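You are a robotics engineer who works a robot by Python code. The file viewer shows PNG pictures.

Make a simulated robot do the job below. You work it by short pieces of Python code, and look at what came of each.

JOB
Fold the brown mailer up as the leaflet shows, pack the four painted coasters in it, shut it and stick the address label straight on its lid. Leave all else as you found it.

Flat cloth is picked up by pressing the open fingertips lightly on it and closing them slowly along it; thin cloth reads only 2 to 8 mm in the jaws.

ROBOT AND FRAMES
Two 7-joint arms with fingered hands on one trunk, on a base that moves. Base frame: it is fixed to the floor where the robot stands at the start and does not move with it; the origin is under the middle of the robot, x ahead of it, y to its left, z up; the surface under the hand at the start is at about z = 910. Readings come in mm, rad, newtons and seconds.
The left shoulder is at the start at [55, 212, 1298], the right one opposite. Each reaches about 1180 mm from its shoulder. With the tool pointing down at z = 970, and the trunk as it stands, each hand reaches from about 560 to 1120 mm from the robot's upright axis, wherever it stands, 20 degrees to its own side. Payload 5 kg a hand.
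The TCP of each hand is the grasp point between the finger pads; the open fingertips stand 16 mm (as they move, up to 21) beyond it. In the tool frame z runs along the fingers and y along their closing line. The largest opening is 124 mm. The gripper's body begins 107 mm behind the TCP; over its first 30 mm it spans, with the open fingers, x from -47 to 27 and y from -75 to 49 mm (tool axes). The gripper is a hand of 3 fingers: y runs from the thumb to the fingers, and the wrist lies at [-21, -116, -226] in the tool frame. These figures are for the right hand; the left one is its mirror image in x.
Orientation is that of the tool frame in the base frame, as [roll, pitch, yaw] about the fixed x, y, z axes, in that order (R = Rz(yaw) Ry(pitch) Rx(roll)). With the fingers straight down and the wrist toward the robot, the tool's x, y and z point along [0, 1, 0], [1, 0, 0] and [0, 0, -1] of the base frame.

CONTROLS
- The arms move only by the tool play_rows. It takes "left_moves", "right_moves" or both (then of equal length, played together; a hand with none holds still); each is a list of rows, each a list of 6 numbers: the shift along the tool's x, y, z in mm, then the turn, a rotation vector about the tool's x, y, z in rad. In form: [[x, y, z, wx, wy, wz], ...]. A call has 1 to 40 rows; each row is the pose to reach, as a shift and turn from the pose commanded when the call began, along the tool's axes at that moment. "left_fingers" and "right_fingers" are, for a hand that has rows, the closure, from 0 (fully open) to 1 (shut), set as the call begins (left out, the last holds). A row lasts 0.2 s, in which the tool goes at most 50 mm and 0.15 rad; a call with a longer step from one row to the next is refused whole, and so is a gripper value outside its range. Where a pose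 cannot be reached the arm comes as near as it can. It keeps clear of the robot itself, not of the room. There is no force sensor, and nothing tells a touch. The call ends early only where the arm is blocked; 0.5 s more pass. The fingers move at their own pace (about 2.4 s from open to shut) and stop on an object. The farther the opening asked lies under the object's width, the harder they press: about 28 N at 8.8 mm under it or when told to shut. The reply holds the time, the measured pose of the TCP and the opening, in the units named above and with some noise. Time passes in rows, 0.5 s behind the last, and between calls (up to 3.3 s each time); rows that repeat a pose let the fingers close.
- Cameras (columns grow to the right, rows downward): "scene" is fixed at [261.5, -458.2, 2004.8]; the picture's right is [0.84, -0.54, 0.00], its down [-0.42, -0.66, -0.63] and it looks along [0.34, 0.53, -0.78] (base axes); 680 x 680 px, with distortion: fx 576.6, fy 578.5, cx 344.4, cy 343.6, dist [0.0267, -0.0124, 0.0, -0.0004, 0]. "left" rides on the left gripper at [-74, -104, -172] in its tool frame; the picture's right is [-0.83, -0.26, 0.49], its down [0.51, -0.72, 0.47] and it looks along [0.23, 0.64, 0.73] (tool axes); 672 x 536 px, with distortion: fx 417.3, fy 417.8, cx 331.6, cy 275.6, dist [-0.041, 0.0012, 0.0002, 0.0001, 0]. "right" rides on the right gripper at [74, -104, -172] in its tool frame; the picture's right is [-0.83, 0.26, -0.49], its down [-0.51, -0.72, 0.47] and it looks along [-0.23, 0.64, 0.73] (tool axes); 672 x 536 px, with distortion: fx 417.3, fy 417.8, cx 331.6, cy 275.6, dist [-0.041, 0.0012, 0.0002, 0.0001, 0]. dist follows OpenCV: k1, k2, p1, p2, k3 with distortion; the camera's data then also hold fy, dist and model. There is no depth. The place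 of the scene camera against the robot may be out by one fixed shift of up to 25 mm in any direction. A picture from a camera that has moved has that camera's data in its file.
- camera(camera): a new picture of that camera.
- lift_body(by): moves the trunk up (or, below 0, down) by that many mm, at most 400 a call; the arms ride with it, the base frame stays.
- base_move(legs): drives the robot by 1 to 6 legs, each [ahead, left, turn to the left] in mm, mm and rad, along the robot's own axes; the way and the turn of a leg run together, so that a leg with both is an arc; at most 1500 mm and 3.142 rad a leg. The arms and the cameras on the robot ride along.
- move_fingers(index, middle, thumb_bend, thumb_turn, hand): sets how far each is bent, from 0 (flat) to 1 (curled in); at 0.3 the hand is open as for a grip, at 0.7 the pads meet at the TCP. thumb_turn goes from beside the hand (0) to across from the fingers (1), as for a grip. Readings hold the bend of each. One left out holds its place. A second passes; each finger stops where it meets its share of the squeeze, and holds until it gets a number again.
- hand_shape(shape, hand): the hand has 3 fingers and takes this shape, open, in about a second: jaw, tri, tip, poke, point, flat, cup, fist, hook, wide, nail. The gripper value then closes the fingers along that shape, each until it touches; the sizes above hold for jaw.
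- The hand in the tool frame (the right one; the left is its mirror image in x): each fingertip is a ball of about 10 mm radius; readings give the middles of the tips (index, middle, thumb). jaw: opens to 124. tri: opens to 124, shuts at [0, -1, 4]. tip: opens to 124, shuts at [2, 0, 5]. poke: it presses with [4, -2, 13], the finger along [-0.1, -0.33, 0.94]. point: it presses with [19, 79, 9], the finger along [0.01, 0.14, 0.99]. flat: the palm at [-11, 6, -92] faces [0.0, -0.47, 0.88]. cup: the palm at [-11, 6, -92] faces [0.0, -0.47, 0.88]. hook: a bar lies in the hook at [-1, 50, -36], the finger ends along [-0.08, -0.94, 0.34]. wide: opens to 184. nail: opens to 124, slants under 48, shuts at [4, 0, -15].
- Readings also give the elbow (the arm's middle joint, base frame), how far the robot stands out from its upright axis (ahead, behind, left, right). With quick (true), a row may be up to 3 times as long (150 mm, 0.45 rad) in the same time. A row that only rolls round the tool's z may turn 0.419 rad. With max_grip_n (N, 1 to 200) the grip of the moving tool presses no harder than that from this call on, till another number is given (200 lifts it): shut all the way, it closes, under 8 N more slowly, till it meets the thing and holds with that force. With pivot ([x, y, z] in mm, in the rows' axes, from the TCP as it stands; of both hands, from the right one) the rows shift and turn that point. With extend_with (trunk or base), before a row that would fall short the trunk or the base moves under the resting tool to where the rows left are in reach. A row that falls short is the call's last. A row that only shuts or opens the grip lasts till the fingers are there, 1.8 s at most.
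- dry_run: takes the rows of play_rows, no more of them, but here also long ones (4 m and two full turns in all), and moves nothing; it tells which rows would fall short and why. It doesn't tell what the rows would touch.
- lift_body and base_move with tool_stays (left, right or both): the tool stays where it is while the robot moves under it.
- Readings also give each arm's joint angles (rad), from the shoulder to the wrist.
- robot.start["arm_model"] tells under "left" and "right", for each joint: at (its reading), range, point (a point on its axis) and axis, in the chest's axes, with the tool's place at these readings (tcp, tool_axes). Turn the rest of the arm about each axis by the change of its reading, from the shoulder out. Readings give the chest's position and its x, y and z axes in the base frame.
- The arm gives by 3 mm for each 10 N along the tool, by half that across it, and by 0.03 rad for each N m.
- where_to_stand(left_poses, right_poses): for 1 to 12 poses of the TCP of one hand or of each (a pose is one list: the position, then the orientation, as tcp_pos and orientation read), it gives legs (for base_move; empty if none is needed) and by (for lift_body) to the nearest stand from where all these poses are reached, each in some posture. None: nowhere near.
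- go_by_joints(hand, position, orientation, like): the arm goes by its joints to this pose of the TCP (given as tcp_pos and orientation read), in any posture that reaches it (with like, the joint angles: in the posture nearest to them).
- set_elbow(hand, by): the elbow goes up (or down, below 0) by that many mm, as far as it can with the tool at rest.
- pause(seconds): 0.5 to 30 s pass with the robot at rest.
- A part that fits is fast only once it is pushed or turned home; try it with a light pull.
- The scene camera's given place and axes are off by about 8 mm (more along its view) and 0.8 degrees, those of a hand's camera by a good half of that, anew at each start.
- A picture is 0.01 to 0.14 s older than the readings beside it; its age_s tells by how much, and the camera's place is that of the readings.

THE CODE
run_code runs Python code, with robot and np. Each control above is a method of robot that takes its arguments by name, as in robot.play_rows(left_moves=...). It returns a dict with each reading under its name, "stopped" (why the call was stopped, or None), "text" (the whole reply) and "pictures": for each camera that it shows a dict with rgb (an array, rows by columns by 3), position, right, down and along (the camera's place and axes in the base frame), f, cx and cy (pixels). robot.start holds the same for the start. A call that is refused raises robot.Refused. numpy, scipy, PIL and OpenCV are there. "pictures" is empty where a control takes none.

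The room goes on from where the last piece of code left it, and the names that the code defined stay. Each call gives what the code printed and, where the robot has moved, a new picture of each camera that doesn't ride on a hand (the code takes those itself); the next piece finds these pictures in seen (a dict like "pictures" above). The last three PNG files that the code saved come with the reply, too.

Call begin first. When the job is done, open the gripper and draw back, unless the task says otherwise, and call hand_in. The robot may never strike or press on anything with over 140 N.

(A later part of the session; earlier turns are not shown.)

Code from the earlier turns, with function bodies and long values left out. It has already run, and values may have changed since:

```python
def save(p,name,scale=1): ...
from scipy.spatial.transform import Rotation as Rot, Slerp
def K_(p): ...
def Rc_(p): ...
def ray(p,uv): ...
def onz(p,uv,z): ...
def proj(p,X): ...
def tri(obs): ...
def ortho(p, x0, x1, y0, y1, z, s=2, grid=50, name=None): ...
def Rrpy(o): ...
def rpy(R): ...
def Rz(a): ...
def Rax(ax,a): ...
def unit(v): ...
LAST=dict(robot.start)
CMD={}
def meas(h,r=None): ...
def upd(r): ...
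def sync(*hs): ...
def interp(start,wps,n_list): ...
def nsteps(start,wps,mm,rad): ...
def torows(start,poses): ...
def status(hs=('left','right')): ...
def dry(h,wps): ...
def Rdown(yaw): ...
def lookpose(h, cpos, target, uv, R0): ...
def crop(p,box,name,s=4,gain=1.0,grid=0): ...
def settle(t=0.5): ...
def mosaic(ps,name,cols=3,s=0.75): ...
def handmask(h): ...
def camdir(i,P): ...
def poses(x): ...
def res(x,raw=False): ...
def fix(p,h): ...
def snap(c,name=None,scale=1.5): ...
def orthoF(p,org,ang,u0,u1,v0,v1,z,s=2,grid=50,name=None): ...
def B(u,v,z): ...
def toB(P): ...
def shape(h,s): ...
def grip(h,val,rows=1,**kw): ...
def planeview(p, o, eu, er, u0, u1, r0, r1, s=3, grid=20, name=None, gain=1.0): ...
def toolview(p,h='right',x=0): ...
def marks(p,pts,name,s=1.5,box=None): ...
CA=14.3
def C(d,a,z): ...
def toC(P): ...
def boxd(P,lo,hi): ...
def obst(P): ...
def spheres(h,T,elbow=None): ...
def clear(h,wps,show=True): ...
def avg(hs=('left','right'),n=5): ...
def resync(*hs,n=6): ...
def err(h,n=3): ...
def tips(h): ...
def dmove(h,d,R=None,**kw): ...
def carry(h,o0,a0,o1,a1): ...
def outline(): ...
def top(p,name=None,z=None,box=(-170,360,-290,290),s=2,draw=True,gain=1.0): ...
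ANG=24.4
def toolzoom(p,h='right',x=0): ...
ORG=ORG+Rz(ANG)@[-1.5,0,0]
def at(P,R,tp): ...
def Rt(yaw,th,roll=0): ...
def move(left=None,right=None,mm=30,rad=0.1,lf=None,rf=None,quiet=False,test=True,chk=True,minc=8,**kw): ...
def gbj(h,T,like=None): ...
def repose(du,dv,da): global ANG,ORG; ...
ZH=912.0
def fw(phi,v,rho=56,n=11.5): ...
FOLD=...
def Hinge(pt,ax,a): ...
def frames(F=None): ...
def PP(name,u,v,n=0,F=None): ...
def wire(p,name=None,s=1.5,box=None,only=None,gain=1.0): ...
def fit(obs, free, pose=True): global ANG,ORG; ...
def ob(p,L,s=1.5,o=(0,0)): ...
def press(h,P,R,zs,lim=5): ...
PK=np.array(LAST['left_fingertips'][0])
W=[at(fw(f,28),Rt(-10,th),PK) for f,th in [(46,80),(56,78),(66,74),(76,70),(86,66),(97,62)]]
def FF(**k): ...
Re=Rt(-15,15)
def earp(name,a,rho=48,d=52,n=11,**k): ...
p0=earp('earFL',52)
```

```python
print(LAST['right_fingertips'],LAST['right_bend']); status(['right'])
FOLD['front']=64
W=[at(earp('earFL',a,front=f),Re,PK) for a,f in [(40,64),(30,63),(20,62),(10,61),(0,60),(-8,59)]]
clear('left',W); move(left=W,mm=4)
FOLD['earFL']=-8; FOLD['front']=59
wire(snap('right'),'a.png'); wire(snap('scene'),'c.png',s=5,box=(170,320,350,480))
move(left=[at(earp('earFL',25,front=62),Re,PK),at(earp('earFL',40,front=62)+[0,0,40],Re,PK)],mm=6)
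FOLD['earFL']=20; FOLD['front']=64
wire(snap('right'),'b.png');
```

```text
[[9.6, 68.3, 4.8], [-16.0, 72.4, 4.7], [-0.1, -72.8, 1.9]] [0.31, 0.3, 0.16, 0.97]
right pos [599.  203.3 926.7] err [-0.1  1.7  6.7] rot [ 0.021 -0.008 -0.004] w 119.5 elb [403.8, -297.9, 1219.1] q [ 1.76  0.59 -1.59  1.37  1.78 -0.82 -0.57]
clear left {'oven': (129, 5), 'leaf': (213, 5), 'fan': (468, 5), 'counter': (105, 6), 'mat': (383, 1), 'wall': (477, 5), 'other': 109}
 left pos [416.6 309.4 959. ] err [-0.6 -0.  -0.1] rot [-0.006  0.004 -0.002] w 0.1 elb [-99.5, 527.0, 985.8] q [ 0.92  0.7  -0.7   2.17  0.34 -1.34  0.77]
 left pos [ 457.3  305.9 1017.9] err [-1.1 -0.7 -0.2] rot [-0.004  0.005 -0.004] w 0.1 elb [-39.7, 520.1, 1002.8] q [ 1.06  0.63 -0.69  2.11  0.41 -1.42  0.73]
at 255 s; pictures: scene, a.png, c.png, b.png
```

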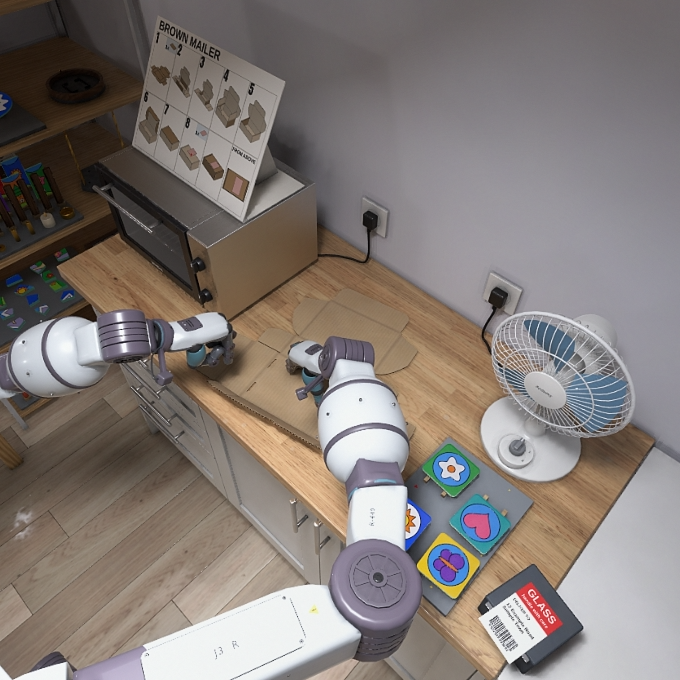

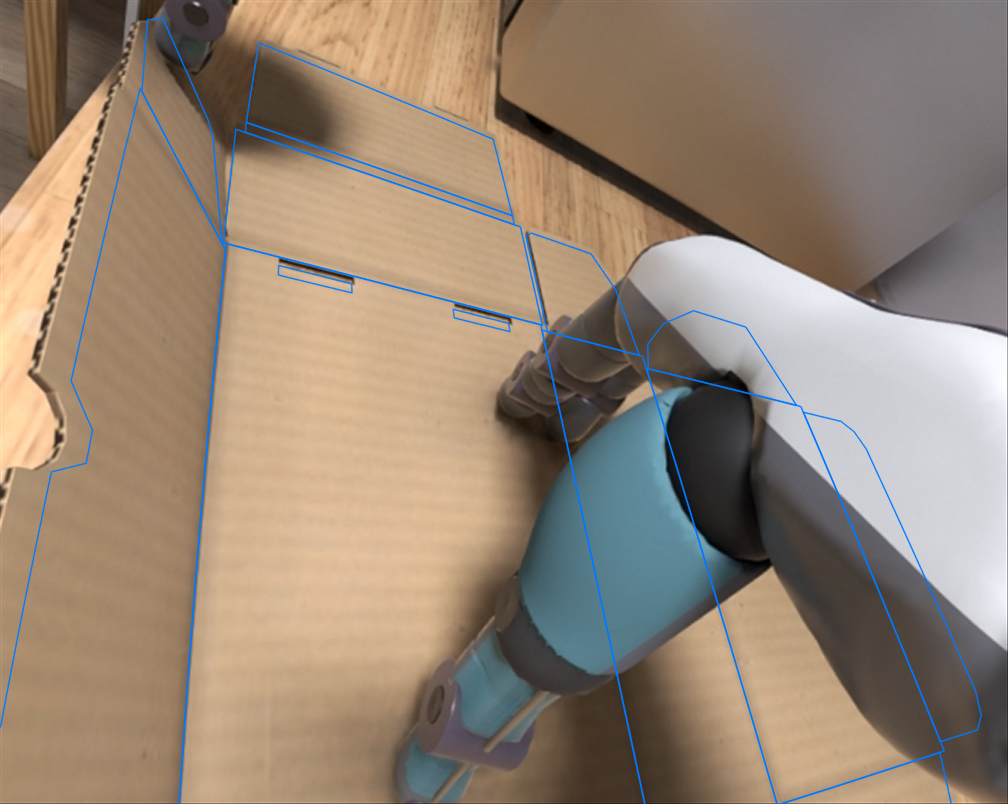

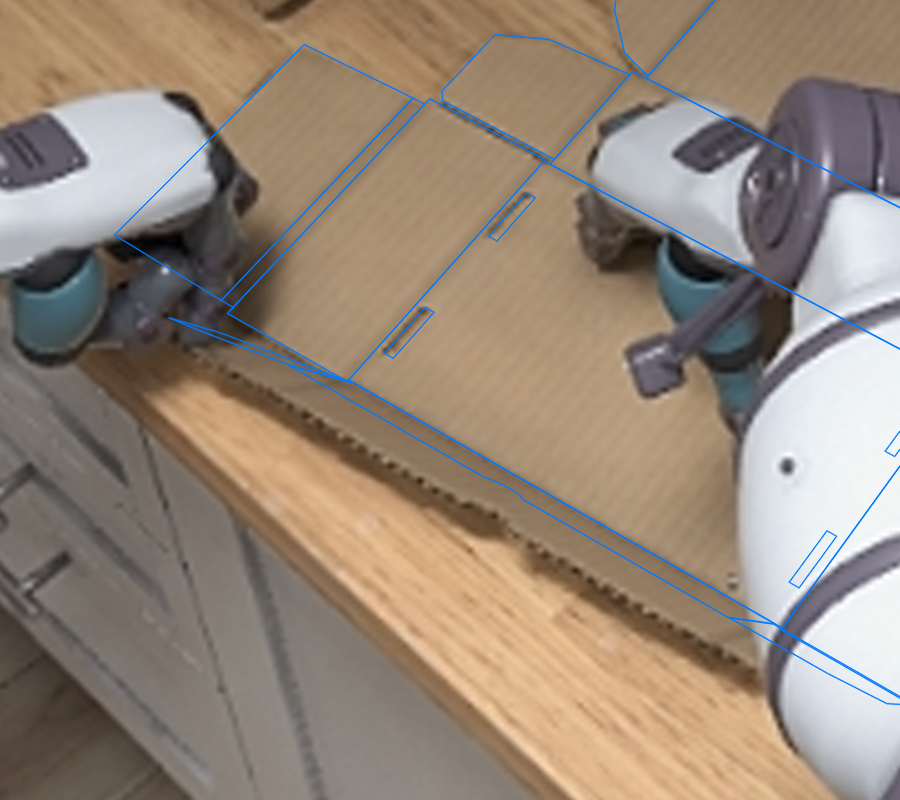

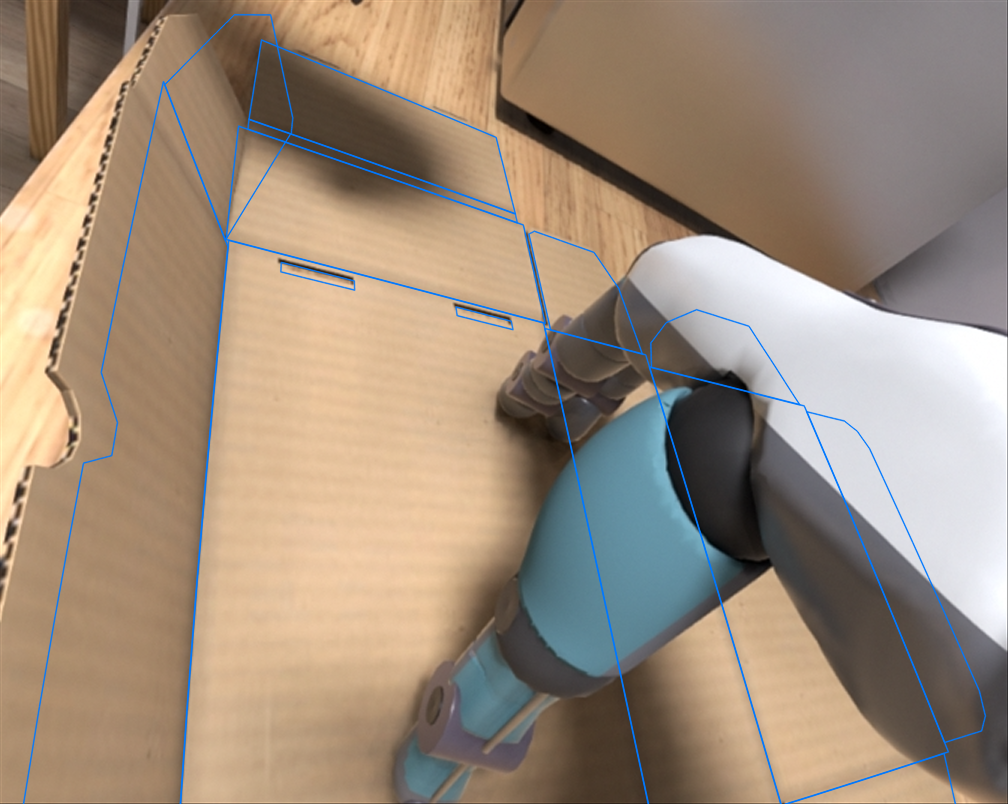

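```python
FOLD['earFL']=3; FOLD['front']=55
dmove('right',[0,0,20],mm=10,quiet=True); grip('right',0,rows=4)
move(right=(B(30,-5,938),Rt(70,1.5)),quiet=True)
press('right',B(30,-5,0),Rt(70,1.5),[926,922])
move(left=[at(B(-140,60,1010),Rt(-10,45),PK),at(B(-160,28,950),Rt(-10,76),PK),at(fw(42,28),Rt(-10,78),PK)],mm=15,quiet=True)
W=[at(fw(f,28),Rt(-10,th),PK) for f,th in [(56,78),(66,74),(76,70),(86,66),(97,62),(107,60),(117,57),(126,55),(135,52)]]
clear('left',W); move(left=W,mm=4)
FOLD['front']=135
wire(snap('right'),'a.png'); status(['right'])
move(left=[at(fw(f,28),Rt(-10,th),PK) for f,th in [(120,55),(100,58),(85,60),(65,62)]],mm=6)
FOLD['front']=90
wire(snap('right'),'b.png');
```

```text
grip 0 [[9.6, 68.3, 4.8], [-15.7, 71.7, 5.2], [-0.1, -72.8, 1.9]] [0.31, 0.3, 0.14, 0.97] 119.1 None
926 [-1.6  0.5  1. ] [ 0.002  0.001 -0.004] [[9.6, 68.3, 4.8], [-15.7, 71.7, 5.2], [-0.0, -72.6, 1.7]]
922 [-0.1 -0.6  4.4] [ 0.006 -0.002 -0.001] [[9.6, 68.3, 4.8], [-16.2, 72.0, 4.8], [0.7, -72.0, 2.2]]
clear left {'oven': (248, 5), 'leaf': (320, 5), 'fan': (401, 5), 'counter': (29, 6), 'mat': (231, 1), 'wall': (509, 5), 'other': 84}
 left pos [521.1 207.1 961.4] err [-1.  -0.7  0.3] rot [-0.004  0.002 -0.002] w 0.1 elb [-68.9, 419.1, 903.4] q [ 0.82  0.44 -0.9   1.99 -0.69 -1.    1.19]
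right pos [606.5 204.9 926.8] err [ 0.2 -0.2  4.8] rot [-0.    -0.002  0.001] w 111.2 elb [405.1, -286.8, 1209.8] q [ 1.75  0.56 -1.55  1.29  1.87 -0.9  -0.76]
 left pos [461.6 178.9 958.5] err [-1.2 -0.7 -0.2] rot [-0.005  0.004 -0.002] w 0.1 elb [-129.4, 405.0, 877.6] q [ 0.67  0.45 -0.93  2.06 -1.05 -0.96  1.36]
at 276 s; pictures: scene, a.png, b.png
```

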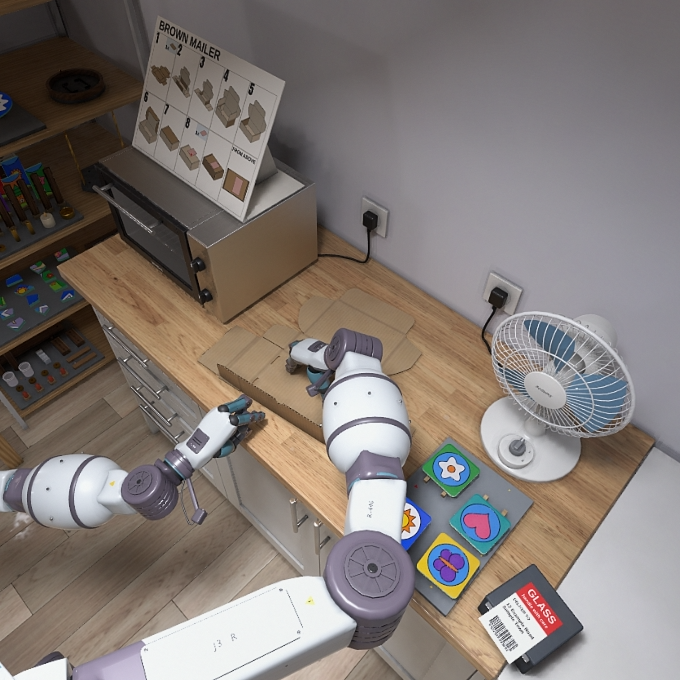

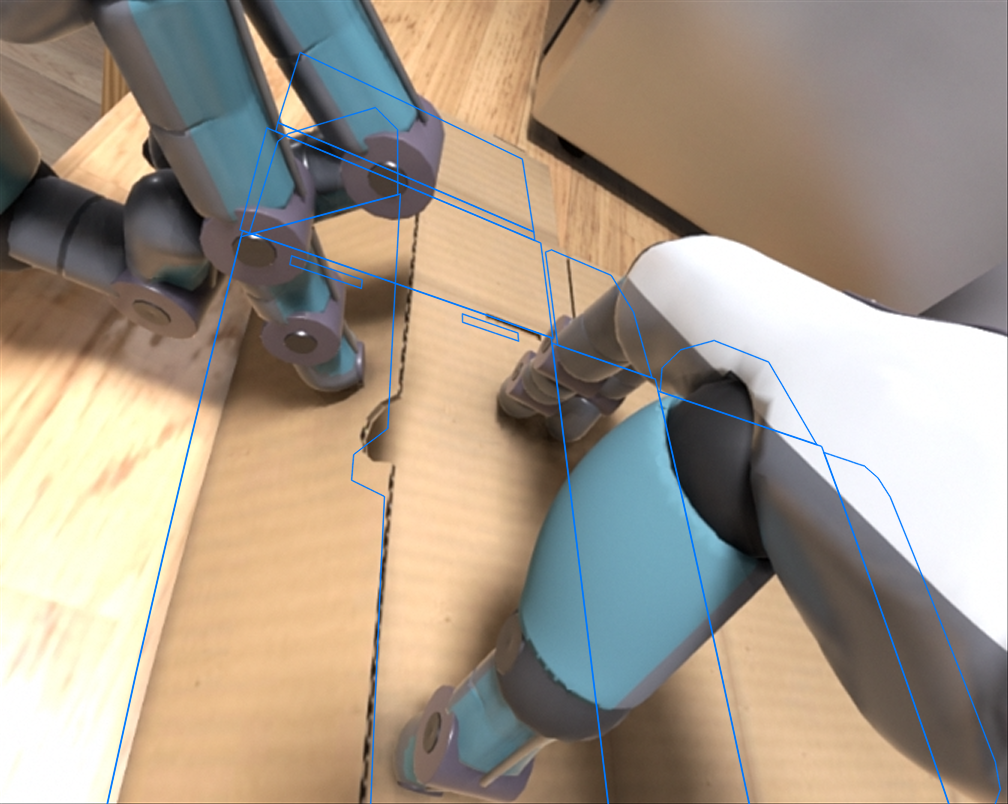

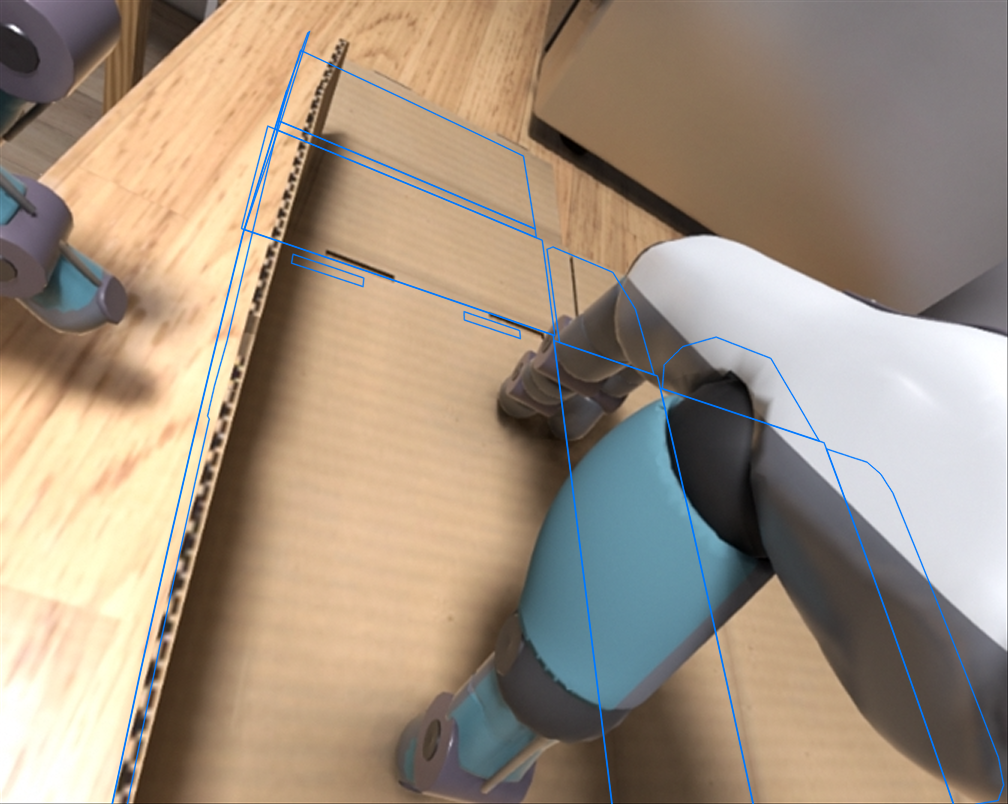

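```python
dmove('right',[0,0,70],mm=15,quiet=True)
move(left=at(B(-190,150,1060),Rt(-20,35),PK),quiet=True)
move(right=(B(-60,-200,1090),Rt(35,5)))
pl=snap('left','l'); pr=snap('right','r'); ps=snap('scene')
wire(ps,'b.png',s=3.5,box=(160,260,460,500));
```

```text
DRY 6 left hand would fall short: row 6 (row 6: joint 4 at its end (1 is at the shoulder); short by 11.0 mm and 0.035 rad; the last pose is in reach with the trunk moved by 50.0 mm; with extend_with the robot looks for a place from which the rows are in reach)
left fingertips at the last pose, as now bent (base frame): [[341.0, 251.0, 1059.0], [300.0, 266.0, 1106.0], [306.0, 245.0, 1100.0]]
Traceback (most recent call last):
  File "code40", line 3, in <module>
    move(left=at(B(-190,150,1060),Rt(-20,35),PK),quiet=True)
    ~~~~^^^^^^^^^^^^^^^^^^^^^^^^^^^^^^^^^^^^^^^^^^^^^^^^^^^^
  File "code27", line 18, in move
    if 'every row is in reach' not in r['text']: print('DRY',len(ii),r['text']); raise RuntimeError('dry run')
                                                                                 ^^^^^^^^^^^^^^^^^^^^^^^^^^^^^
RuntimeError: dry run
at 280 s; pictures: scene
```

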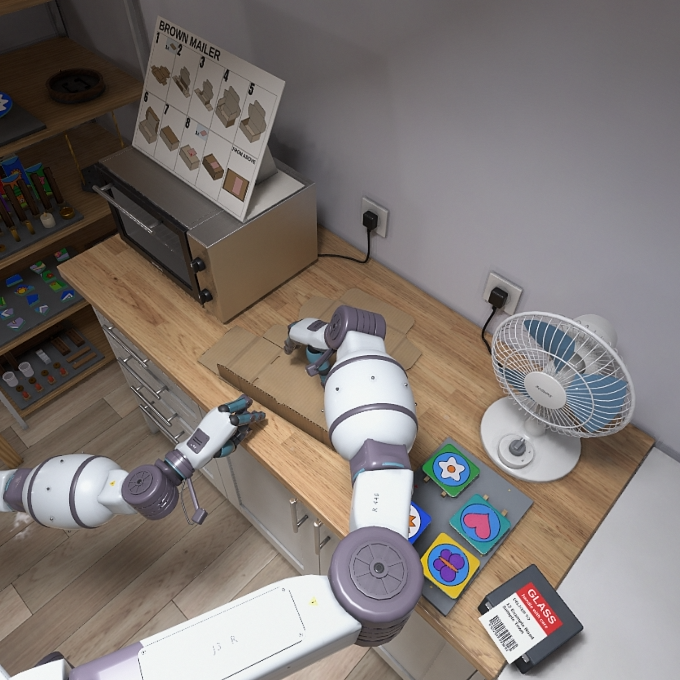

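```python
move(left=at(B(-130,190,1080),Rt(-25,12),PK),quiet=True)
move(right=(B(-60,-230,1090),Rt(35,5)))
pl=snap('left'); pr=snap('right'); ps=snap('scene')
wire(pl,'a.png'); wire(pr,'b.png')
wire(ps,'c.png',s=3.5,box=(160,260,460,500));
```

```text
right pos [ 621.4  -33.4 1091. ] err [-0.4  3.4  1. ] rot [ 0.005 -0.003 -0.001] w 116.1 elb [310.1, -521.7, 1302.6] q [ 1.99  1.1  -1.61  1.78  1.62 -0.83 -0.05]
at 288 s; pictures: scene, a.png, b.png, c.png
```

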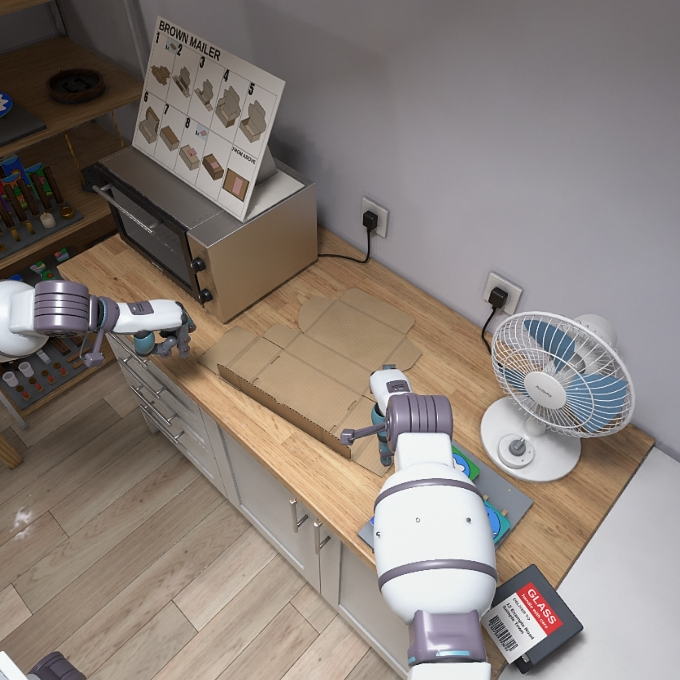

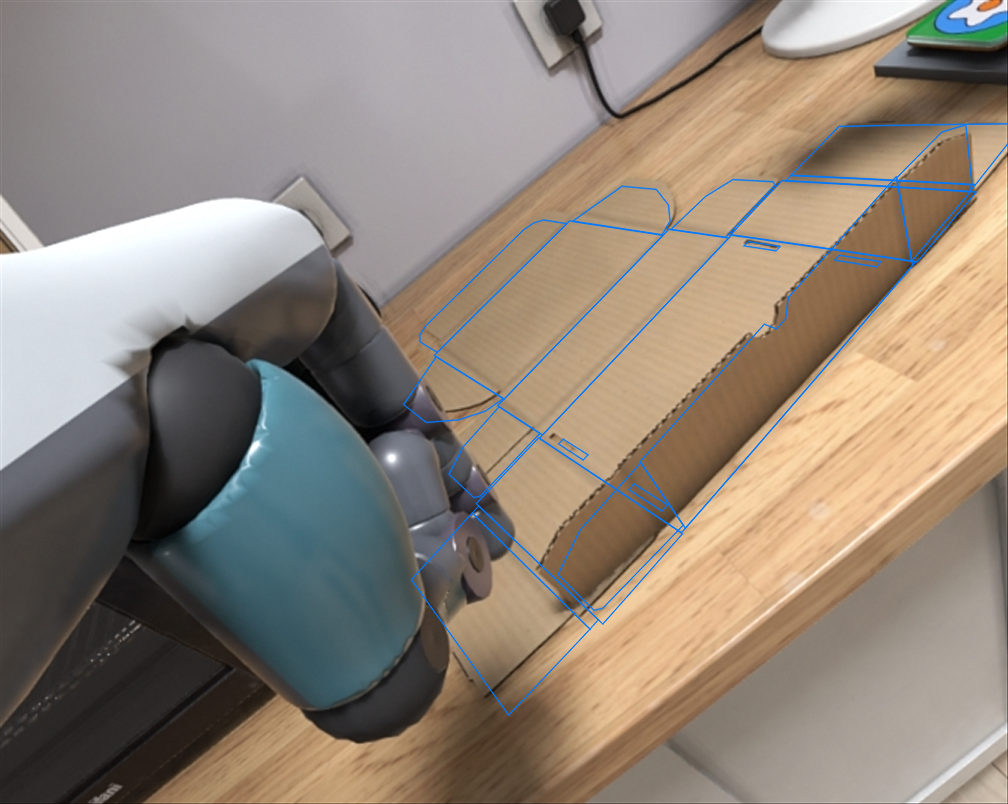

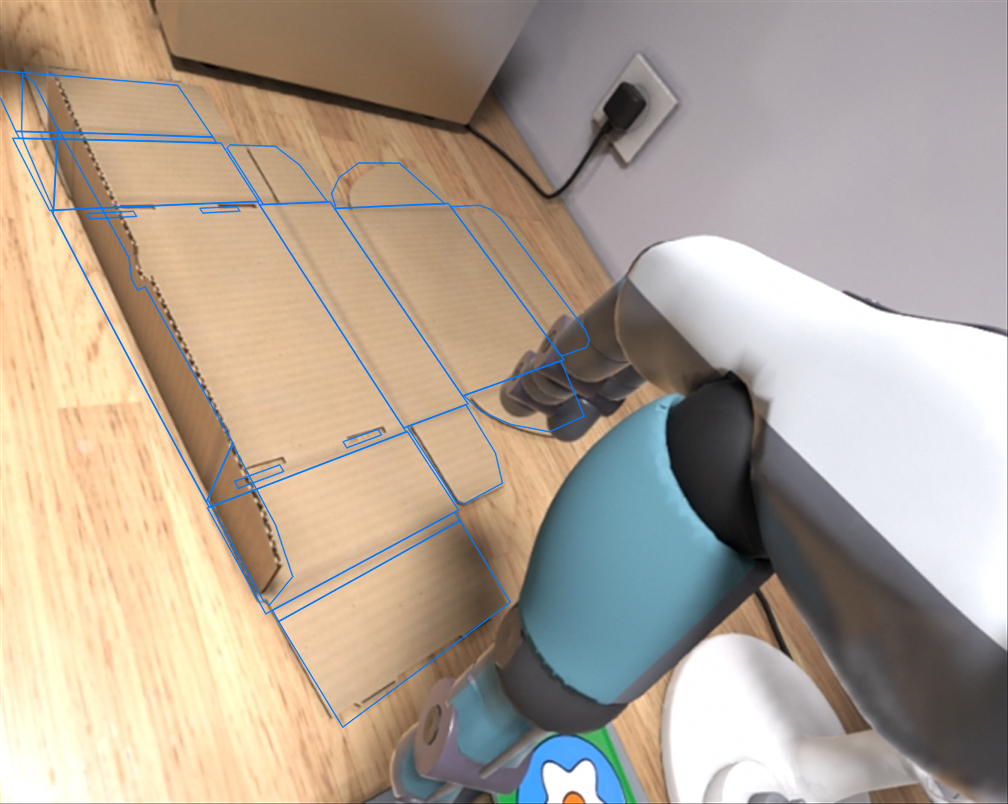

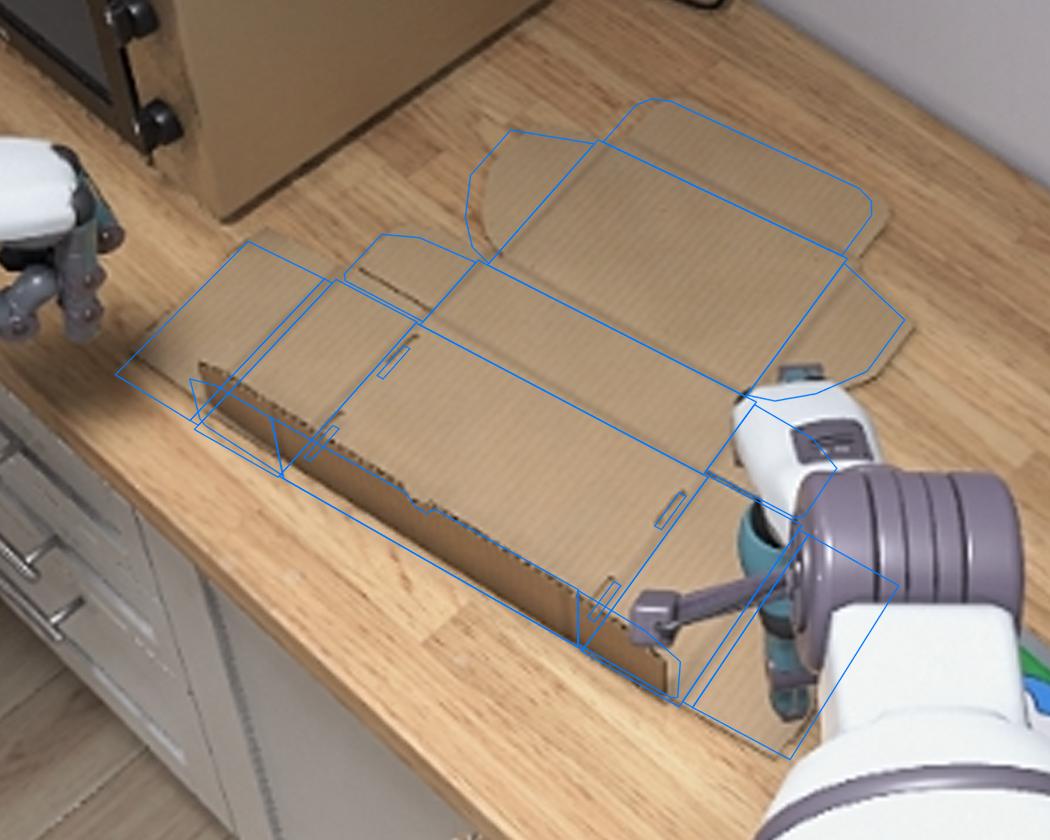

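```python
fit(ob(pr,[((470,398),'lid',144,-104),((413,427),'base',76,-113),((384,428),'base',54,-106),((284,458),'base',-24,-106),((255,205),'base',54,111),((152,279),'front',-141,-10.5),((135,254),'front',-141,10.5),((280,566),'earFR',-125,-182),((57,79),'earFL',-125,182)])
 +ob(pl,[((500,393),'lid',144,104),((750,336),'front',-141,10.5),((778,305),'front',-141,-10.5),((540,568),'earFL',-125,182),((968,134),'earFR',-125,-182)]),['front','earFL','earFR'])
wire(pr,'b.png'); wire(ps,'c.png',s=3.5,box=(160,260,460,500));
```

```text
ORG [585.121 202.445   0.   ] C [616.995  51.648   0.   ] ANG 23.07 {'front': np.float64(85.5), 'earFL': np.float64(6.3), 'earFR': np.float64(-1.4)} res [ 0.4 -0.3 -0.6  0.2 -0.3 -0.7  0.4 -0.1 -1.1  0.6 -2.3 -0.3 -0.6 -3.   0.3  2.9 -4.4 -5.2 -1.3 -2.3  0.3 -5.1 -1.5 -1.9 -4.5 -3.9 -0.8 -2.6]
at 288 s; pictures: b.png, c.png
```

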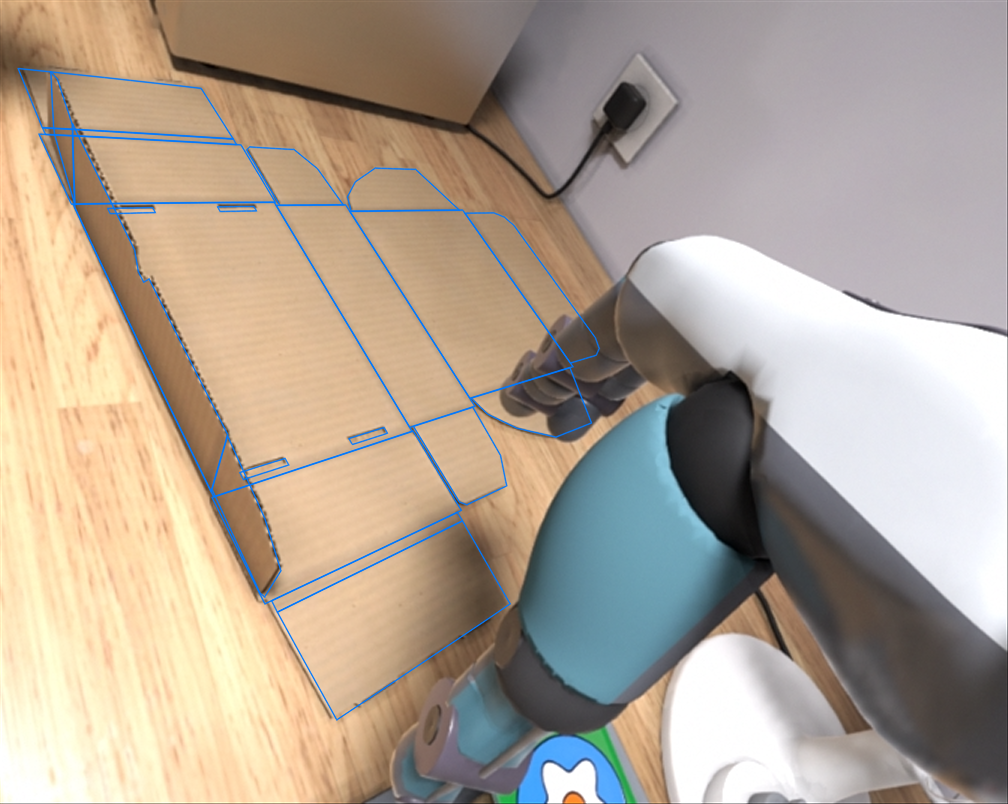

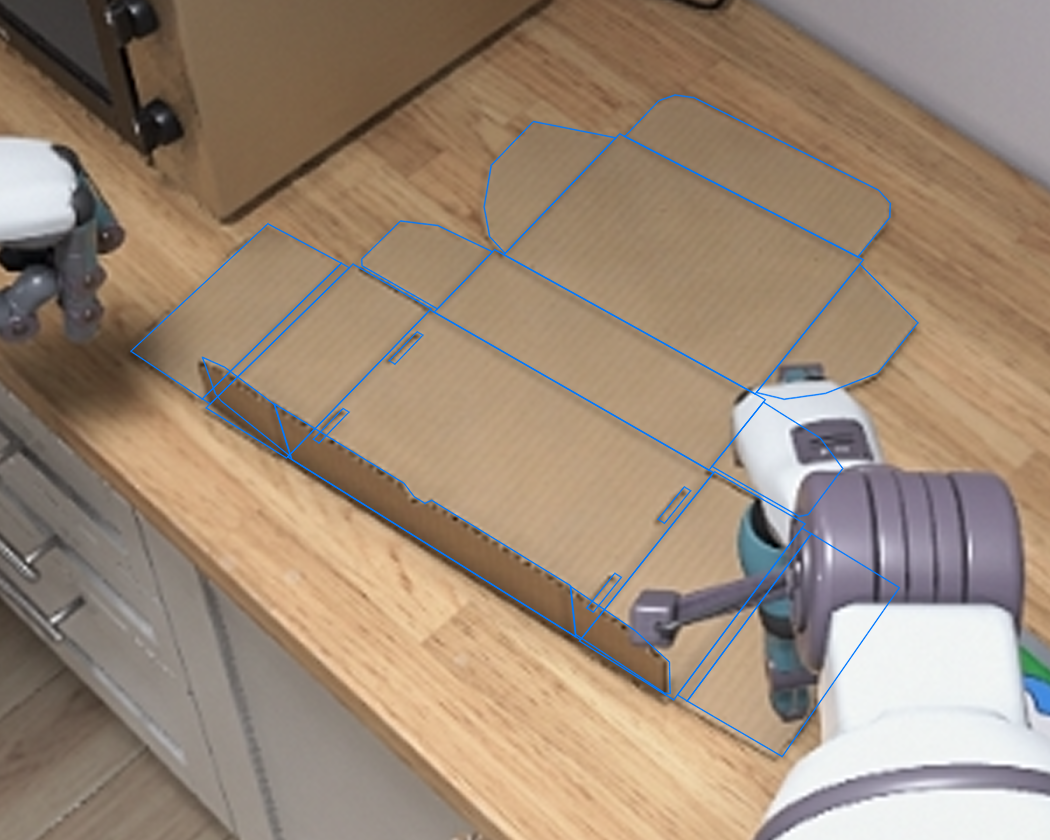

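```python
shape('right','flat'); settle(1.0)
r=upd(robot.move_fingers(hand='right',thumb_turn=0.0,thumb_bend=0.0)); settle(1.0); print(LAST['right_fingertips'],LAST['right_bend'])
MT=np.array(LAST['right_fingertips'][1])
PADT=np.array([[1,0,0],[0,0.64,0.768],[0,-0.768,0.64]]).T; PADT=Rot.from_matrix(PADT).as_matrix()
def paddle(roll,up=12,back=0):
    # fingers toward +v, palm up at roll 0, palm toward -u at roll 90; up: wrist raised; back: wrist toward +u
    return Rz(ANG)@Rz(back)@Rax([1,0,0],-up)@Rax([0,-1,0],roll)@PADT.T
def bw(phi,v,rho=56,n=11.5):
    a=np.radians(phi); return B(74+rho*np.cos(a)+n*np.sin(a),v,ZH+rho*np.sin(a)-n*np.cos(a))
keep=(ORG.copy(),ANG)
ORG=C(565,55,0); ANG=0.3
Wt=[at(B(100,-200,1080),paddle(60,20),MT),at(B(162,-190,960),paddle(0,14),MT),at(B(162,-85,925),paddle(0,12),MT),at(bw(45,-85,88),paddle(45,8),MT),at(bw(90,-85,88),paddle(90,10,10),MT),at(bw(138,-85,55),paddle(100,15,15),MT)]
for T in Wt: print(toC(T[0]+T[1]@[-21,-116,-226]),toC(T[0]+T[1]@[74,-104,-172]))
clear('right',Wt); dry('right',Wt)
ORG,ANG=keep
```

```text
flat [[15.8, 114.8, -25.4], [-15.4, 125.7, -18.2], [58.6, 63.0, -55.0]] [0.02, 0.03, 0.34, 0.2] 0.0 None
[[15.8, 112.9, -23.7], [-14.5, 131.1, -23.6], [132.8, -56.7, -109.8]] [0.03, 0.0, 0.01, 0.01]
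[ 490.578 -427.716 1210.305] [ 534.398 -357.558 1282.711]
[ 599.811 -448.15  1094.35 ] [ 705.014 -418.894 1107.054]
[ 624.121 -350.648 1049.155] [ 729.209 -321.853 1063.73 ]
[ 564.838 -347.244 1047.389] [ 627.268 -300.425 1124.82 ]
[ 545.662 -353.242 1048.068] [ 524.901 -286.716 1133.087]
[ 531.209 -345.674 1022.244] [ 488.521 -275.843 1095.636]
clear right {'oven': (460, 5), 'leaf': (494, 5), 'fan': (22, 1), 'counter': (30, 5), 'mat': (9, 0), 'wall': (287, 1), 'other': 370}
16 every row is in reach
right fingertips at the last pose, as now bent (base frame): [[558.0, 99.0, 987.0], [575.0, 108.0, 957.0], [504.0, -63.0, 1131.0]]
at 294 s; pictures: scene
```

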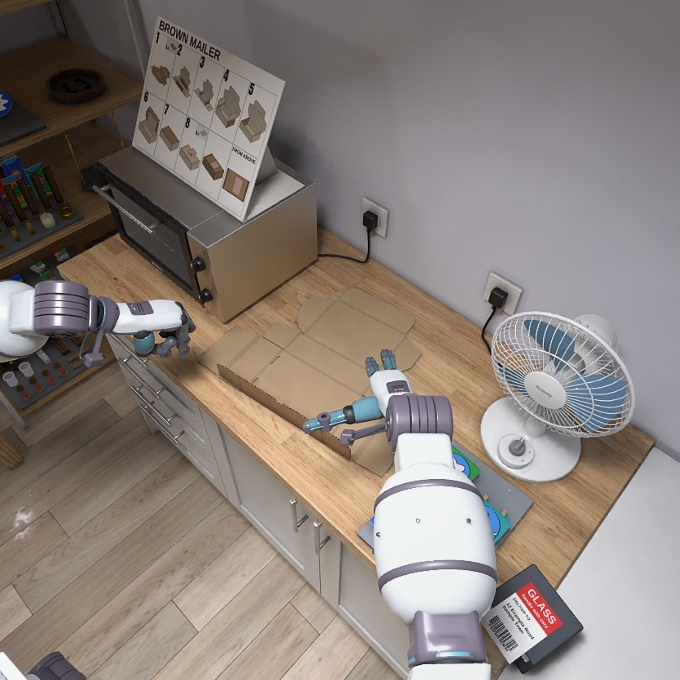

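```python
def fingers(h,**k):
    r=upd(robot.move_fingers(hand=h,**k)); settle(0.5); print(LAST[h+'_fingertips'],LAST[h+'_bend'])
fingers('right',thumb_turn=0.0,thumb_bend=0.22)
def spheres(h,T,elbow=None):
    p,R=T; s=1 if h=='right' else -1
    L=[(-21,-116,-226,68),(74,-104,-172,24),(-15,-80,-175,42),(-10,-45,-140,36),(-8,0,-115,34),(-5,40,-100,24),(10,-35,-95,26),(40,-105,-185,14)]
    P=[p+R@[s*x,y,z] for x,y,z,r in L]; rs=[l[3] for l in L]
    e=np.array(LAST[h+'_elbow'] if elbow is None else elbow); w=P[0]; d=unit(e-w)
    for t,r in [(80,60),(160,78),(230,78),(330,60),(440,70)]: P.append(w+d*t); rs.append(r)
    for tp in LAST[h+'_fingertips']: P.append(p+R@np.array(tp)); rs.append(13)
    return np.array(P),np.array(rs)
def clear(h,wps,show=True):
    wps=wps if isinstance(wps,list) else [wps]
    best={}; o='left' if h=='right' else 'right'; P2,r2=spheres(o,CMD[o]); dd=(1e9,)
    for T in interp(CMD[h],wps,nsteps(CMD[h],wps,30,0.15)):
        P,rs=spheres(h,T)
        for k,d in obst(P).items():
            d=d-rs
            if k in('counter','mat'): d=d[:13]
            i=np.argmin(d)
            if k not in best or d[i]<best[k][0]: best[k]=(round(float(d[i])),int(i))
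        D=np.linalg.norm(P[:,None]-P2,axis=2)-rs[:,None]-r2
        dd=min(dd,(round(float(D.min())),)+tuple(int(x) for x in np.unravel_index(D.argmin(),D.shape)))
    best['other']=dd[0]
    if show: print('clear',h,best,dd)
    return best
move(right=(C(560,-290,1130),Rdown(CA+35)@Rax([1,0,0],-15)))
shape('left','jaw'); grip('left',0.55,rows=6)
move(left=[(B(-79,-45,1040),Rt(0,0))])
resync('left',n=4)
move(left=[(B(-79,-45,962),Rt(0,0))],mm=12)
wire(snap('left'),'a.png'); wire(snap('right'),'b.png');
```

```text
[[15.8, 112.9, -23.7], [-14.5, 131.1, -23.6], [134.7, -42.6, -101.7]] [0.03, 0.0, 0.28, 0.01]
 right pos [ 610.4 -141.4 1131.2] err [-3.9  1.3  1.2] rot [-0.001 -0.003  0.002] w 195.7 elb [215.3, -610.6, 1298.7] q [ 1.96  1.38 -1.54  1.93  1.53 -0.71  0.07]
jaw [[-9.2, 70.2, 3.9], [14.6, 69.9, 4.4], [-0.7, -69.0, 2.7]] [0.31, 0.32, 0.33, 0.97] 116.8 None
grip 0.55 [[-8.4, 36.6, 5.5], [15.4, 37.3, 5.2], [-0.6, -39.4, 2.9]] [0.52, 0.52, 0.52, 1.0] 55.9 None
 left pos [ 529.3  130.6 1038.6] err [-0.8  0.5 -1.4] rot [-0.007  0.003 -0.004] w 55.9 elb [153.4, 406.3, 1069.3] q [ 1.4   0.25 -0.98  1.8   0.46 -1.82  1.08]
resync left [-1.  -0.1 -1. ] [-0.009  0.002 -0.005]
 left pos [530.2 129.5 962.1] err [ 0.1 -0.6  0.1] rot [ 0.001 -0.002  0.   ] w 55.9 elb [128.6, 403.3, 1036.5] q [ 1.32  0.27 -1.04  1.78  0.38 -1.72  1.11]
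at 307 s; pictures: scene, a.png, b.png
```

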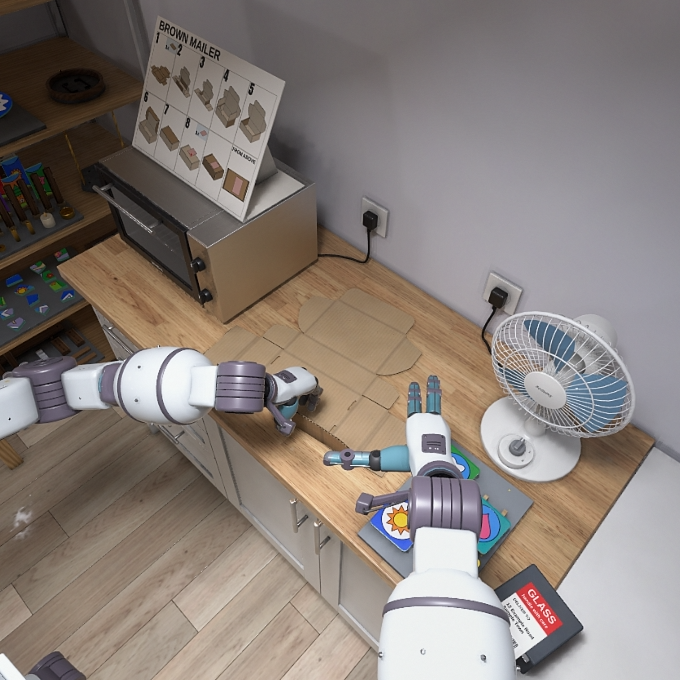

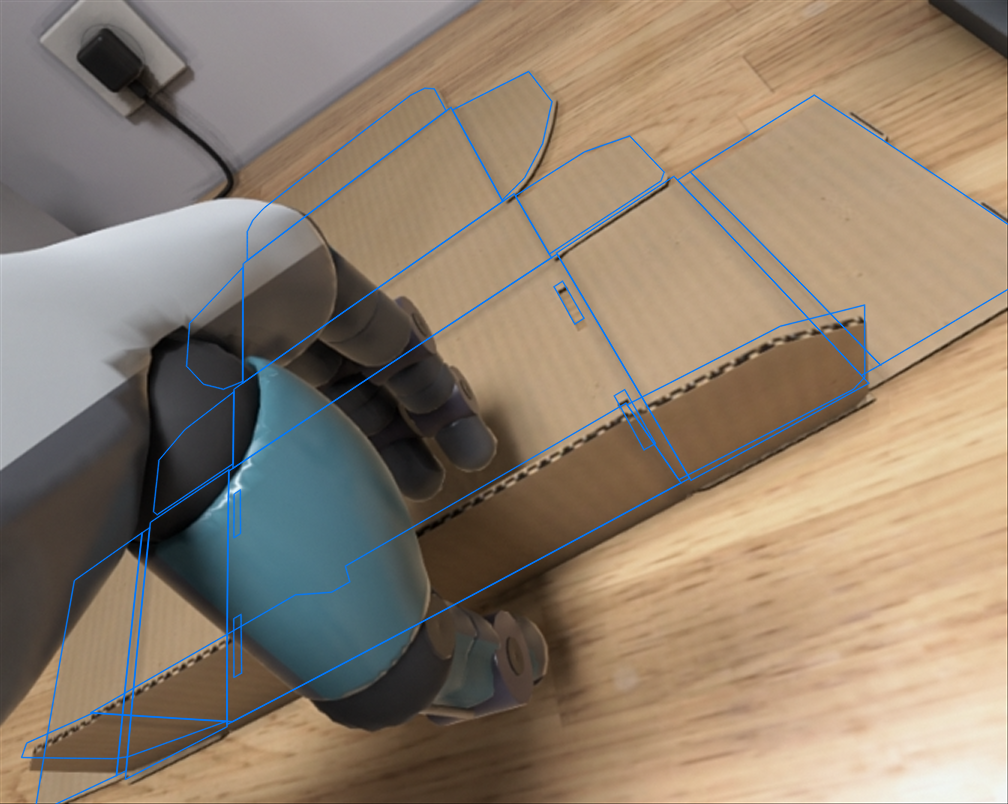

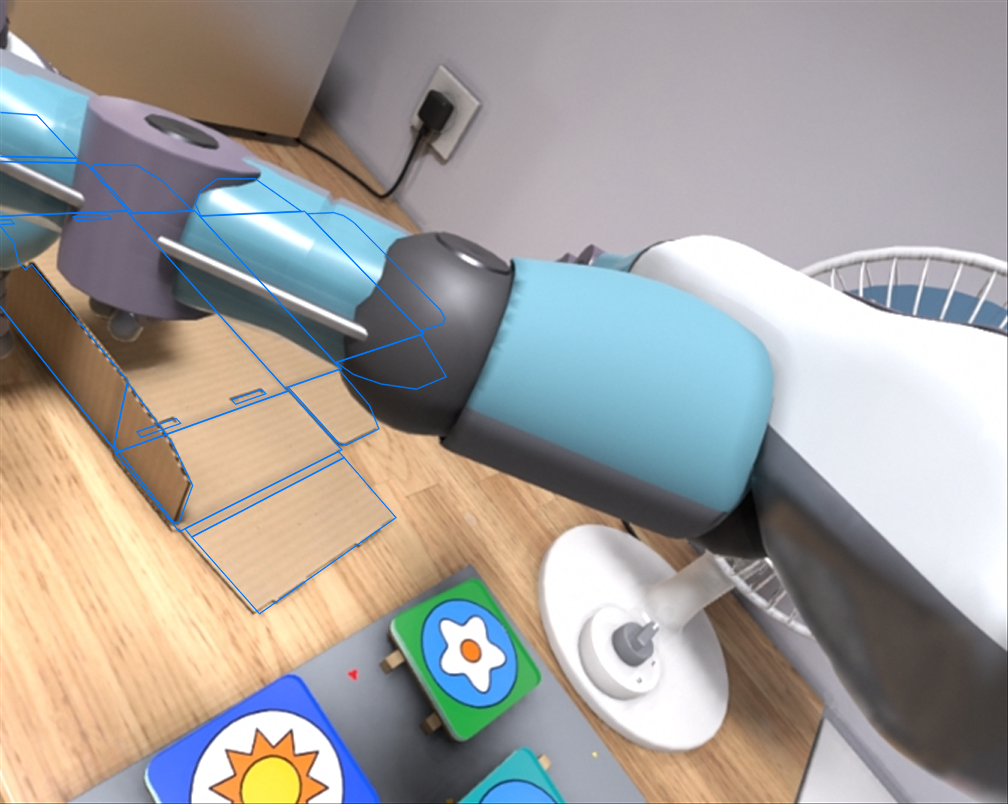

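```python
grip('left',1.0,rows=8,max_grip_n=20)
status(['left'])
dmove('left',[0,0,5],mm=3,quiet=True)
o1=C(568,55,0); a1=0.3
W=[carry('left',ORG,ANG,ORG+(o1-ORG)*t,ANG+(a1-ANG)*t) for t in (0.33,0.66,1)]
move(left=W,mm=6,rad=0.025)
ORG,ANG=o1,a1
print(LAST['left_fingertips'])
wire(snap('left'),'a.png'); wire(snap('scene'),'c.png',s=3.5,box=(160,260,460,500));
```

```text
grip 1.0 [[-8.2, 6.6, 4.9], [15.3, 7.0, 4.0], [-0.2, -11.3, 3.0]] [0.71, 0.71, 0.69, 1.0] 0.2 None
left pos [530.1 129.5 962.3] err [ 0.  -0.6  0.3] rot [ 0.    -0.004  0.   ] w 0.2 elb [128.6, 403.3, 1036.5] q [ 1.32  0.27 -1.04  1.78  0.38 -1.72  1.11]
 left pos [459.  147.9 966.5] err [ 0.9 -0.3 -0.5] rot [ 0.006 -0.003  0.008] w 0.2 elb [65.1, 482.2, 1039.1] q [ 1.29  0.47 -1.03  2.    0.58 -1.54  0.84]
[[-6.7, 7.0, 4.4], [15.3, 7.0, 4.0], [-0.2, -11.3, 3.0]]
at 316 s; pictures: scene, a.png, c.png
```

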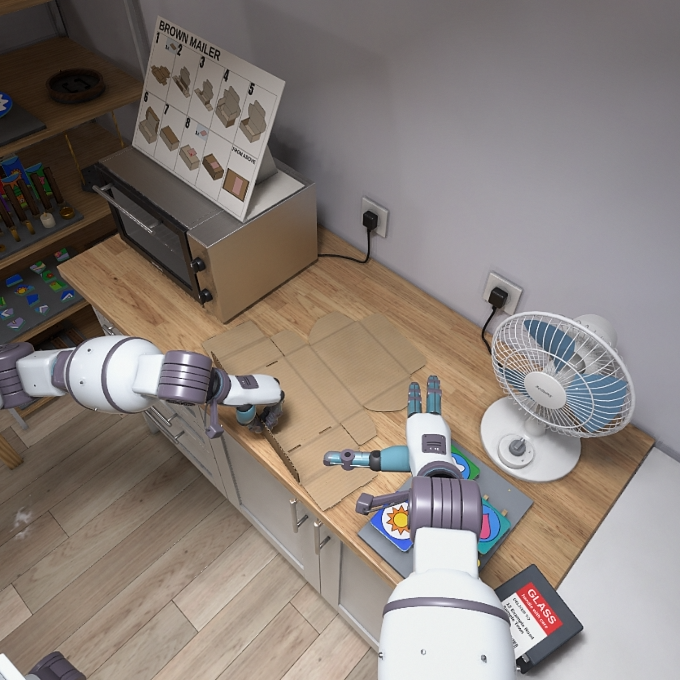

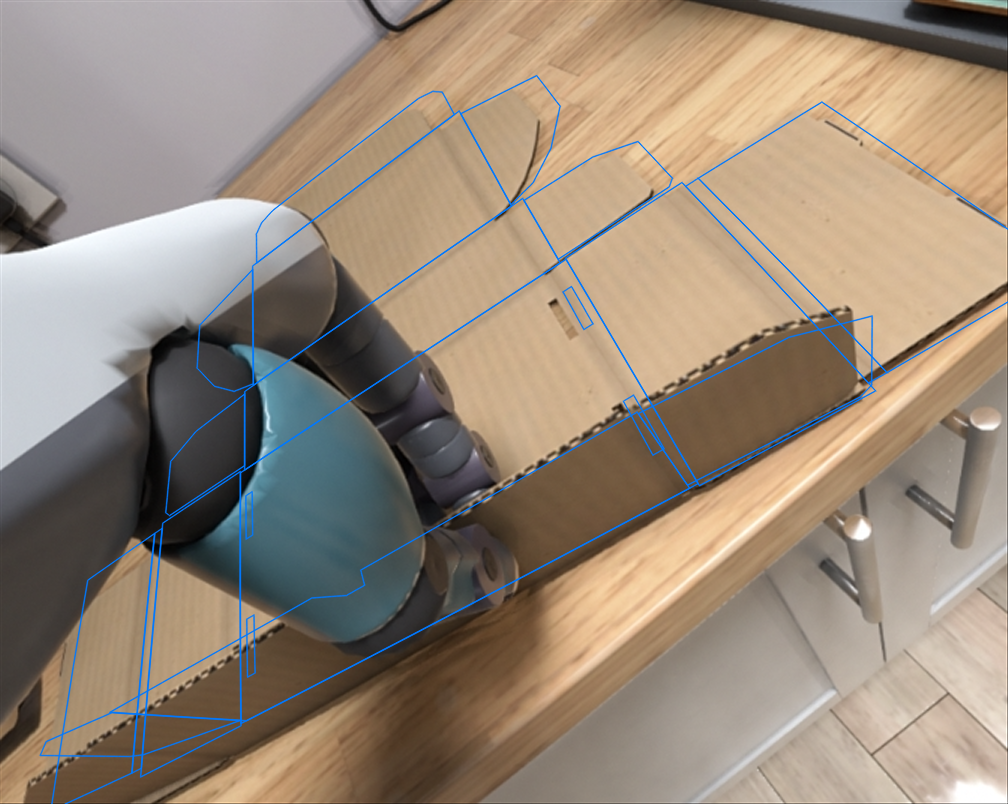

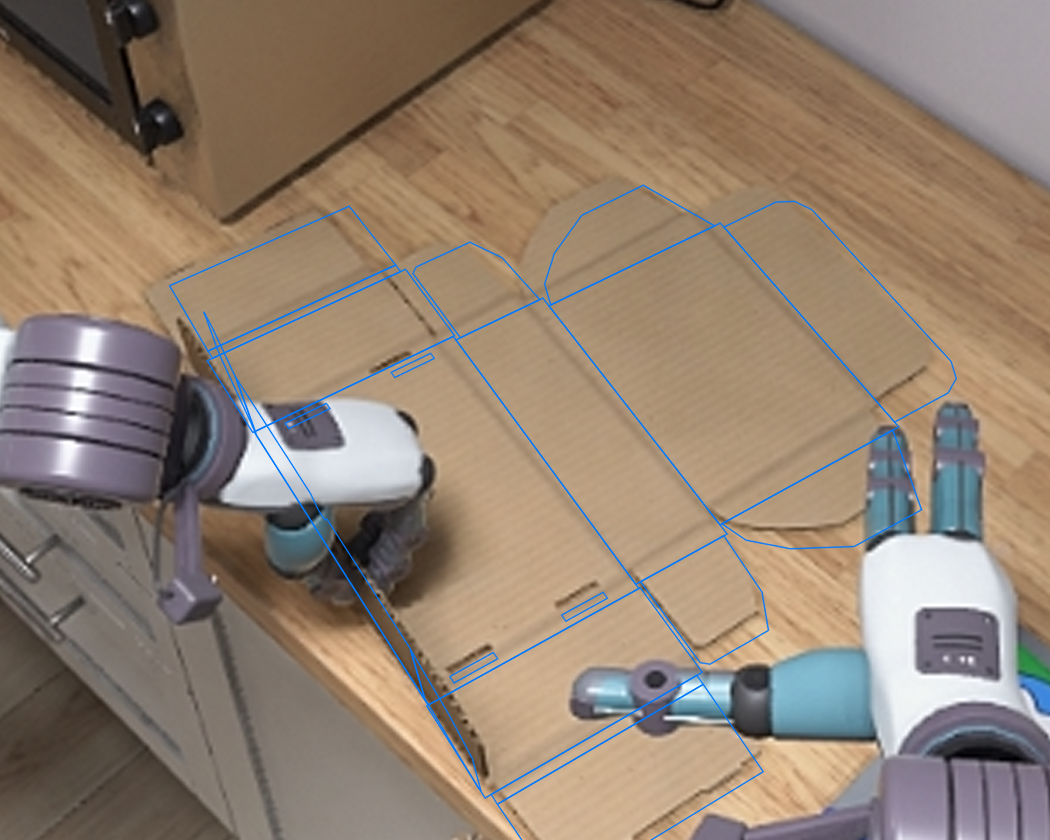

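```python
ps=snap('scene')
fit(ob(ps,[((410,353),'base',54,111),((597,584),'base',54,-106),((715,514),'lid',144,-104),((873,398),'lid',285,-99.5)],3.5,(160,260)),[])
PIN=CMD['left']
U=Rz(ANG)[:,0];V=Rz(ANG)[:,1]
Q=Rax(U,-8)@Rax(V,6)
move(left=(PIN[0]+[0,0,62]+U*6,Q@PIN[1]),mm=5,rad=0.02)
fingers('right',thumb_turn=0.0,thumb_bend=0.5)
snap('left','a'); snap('right','b'); wire(snap('scene'),'c.png',s=3.5,box=(160,260,460,500));
```

```text
ORG [531.112 196.118   0.   ] C [563.097  58.857   0.   ] ANG 3.81 {} res [-0.1  0.6  0.4 -0.  -1.  -1.2  0.7  0.7]
 left pos [ 463.7  148.8 1028.2] err [-0.3  0.2 -0.8] rot [0.009 0.002 0.007] w 0.2 elb [87.3, 477.2, 1056.7] q [ 1.34  0.44 -0.9   1.95  0.81 -1.6   0.82]
[[15.8, 112.9, -23.7], [-14.5, 131.1, -23.6], [124.9, -4.2, -96.1]] [0.03, 0.0, 0.37, 0.08]
at 321 s; pictures: scene, a.png, b.png, c.png
```

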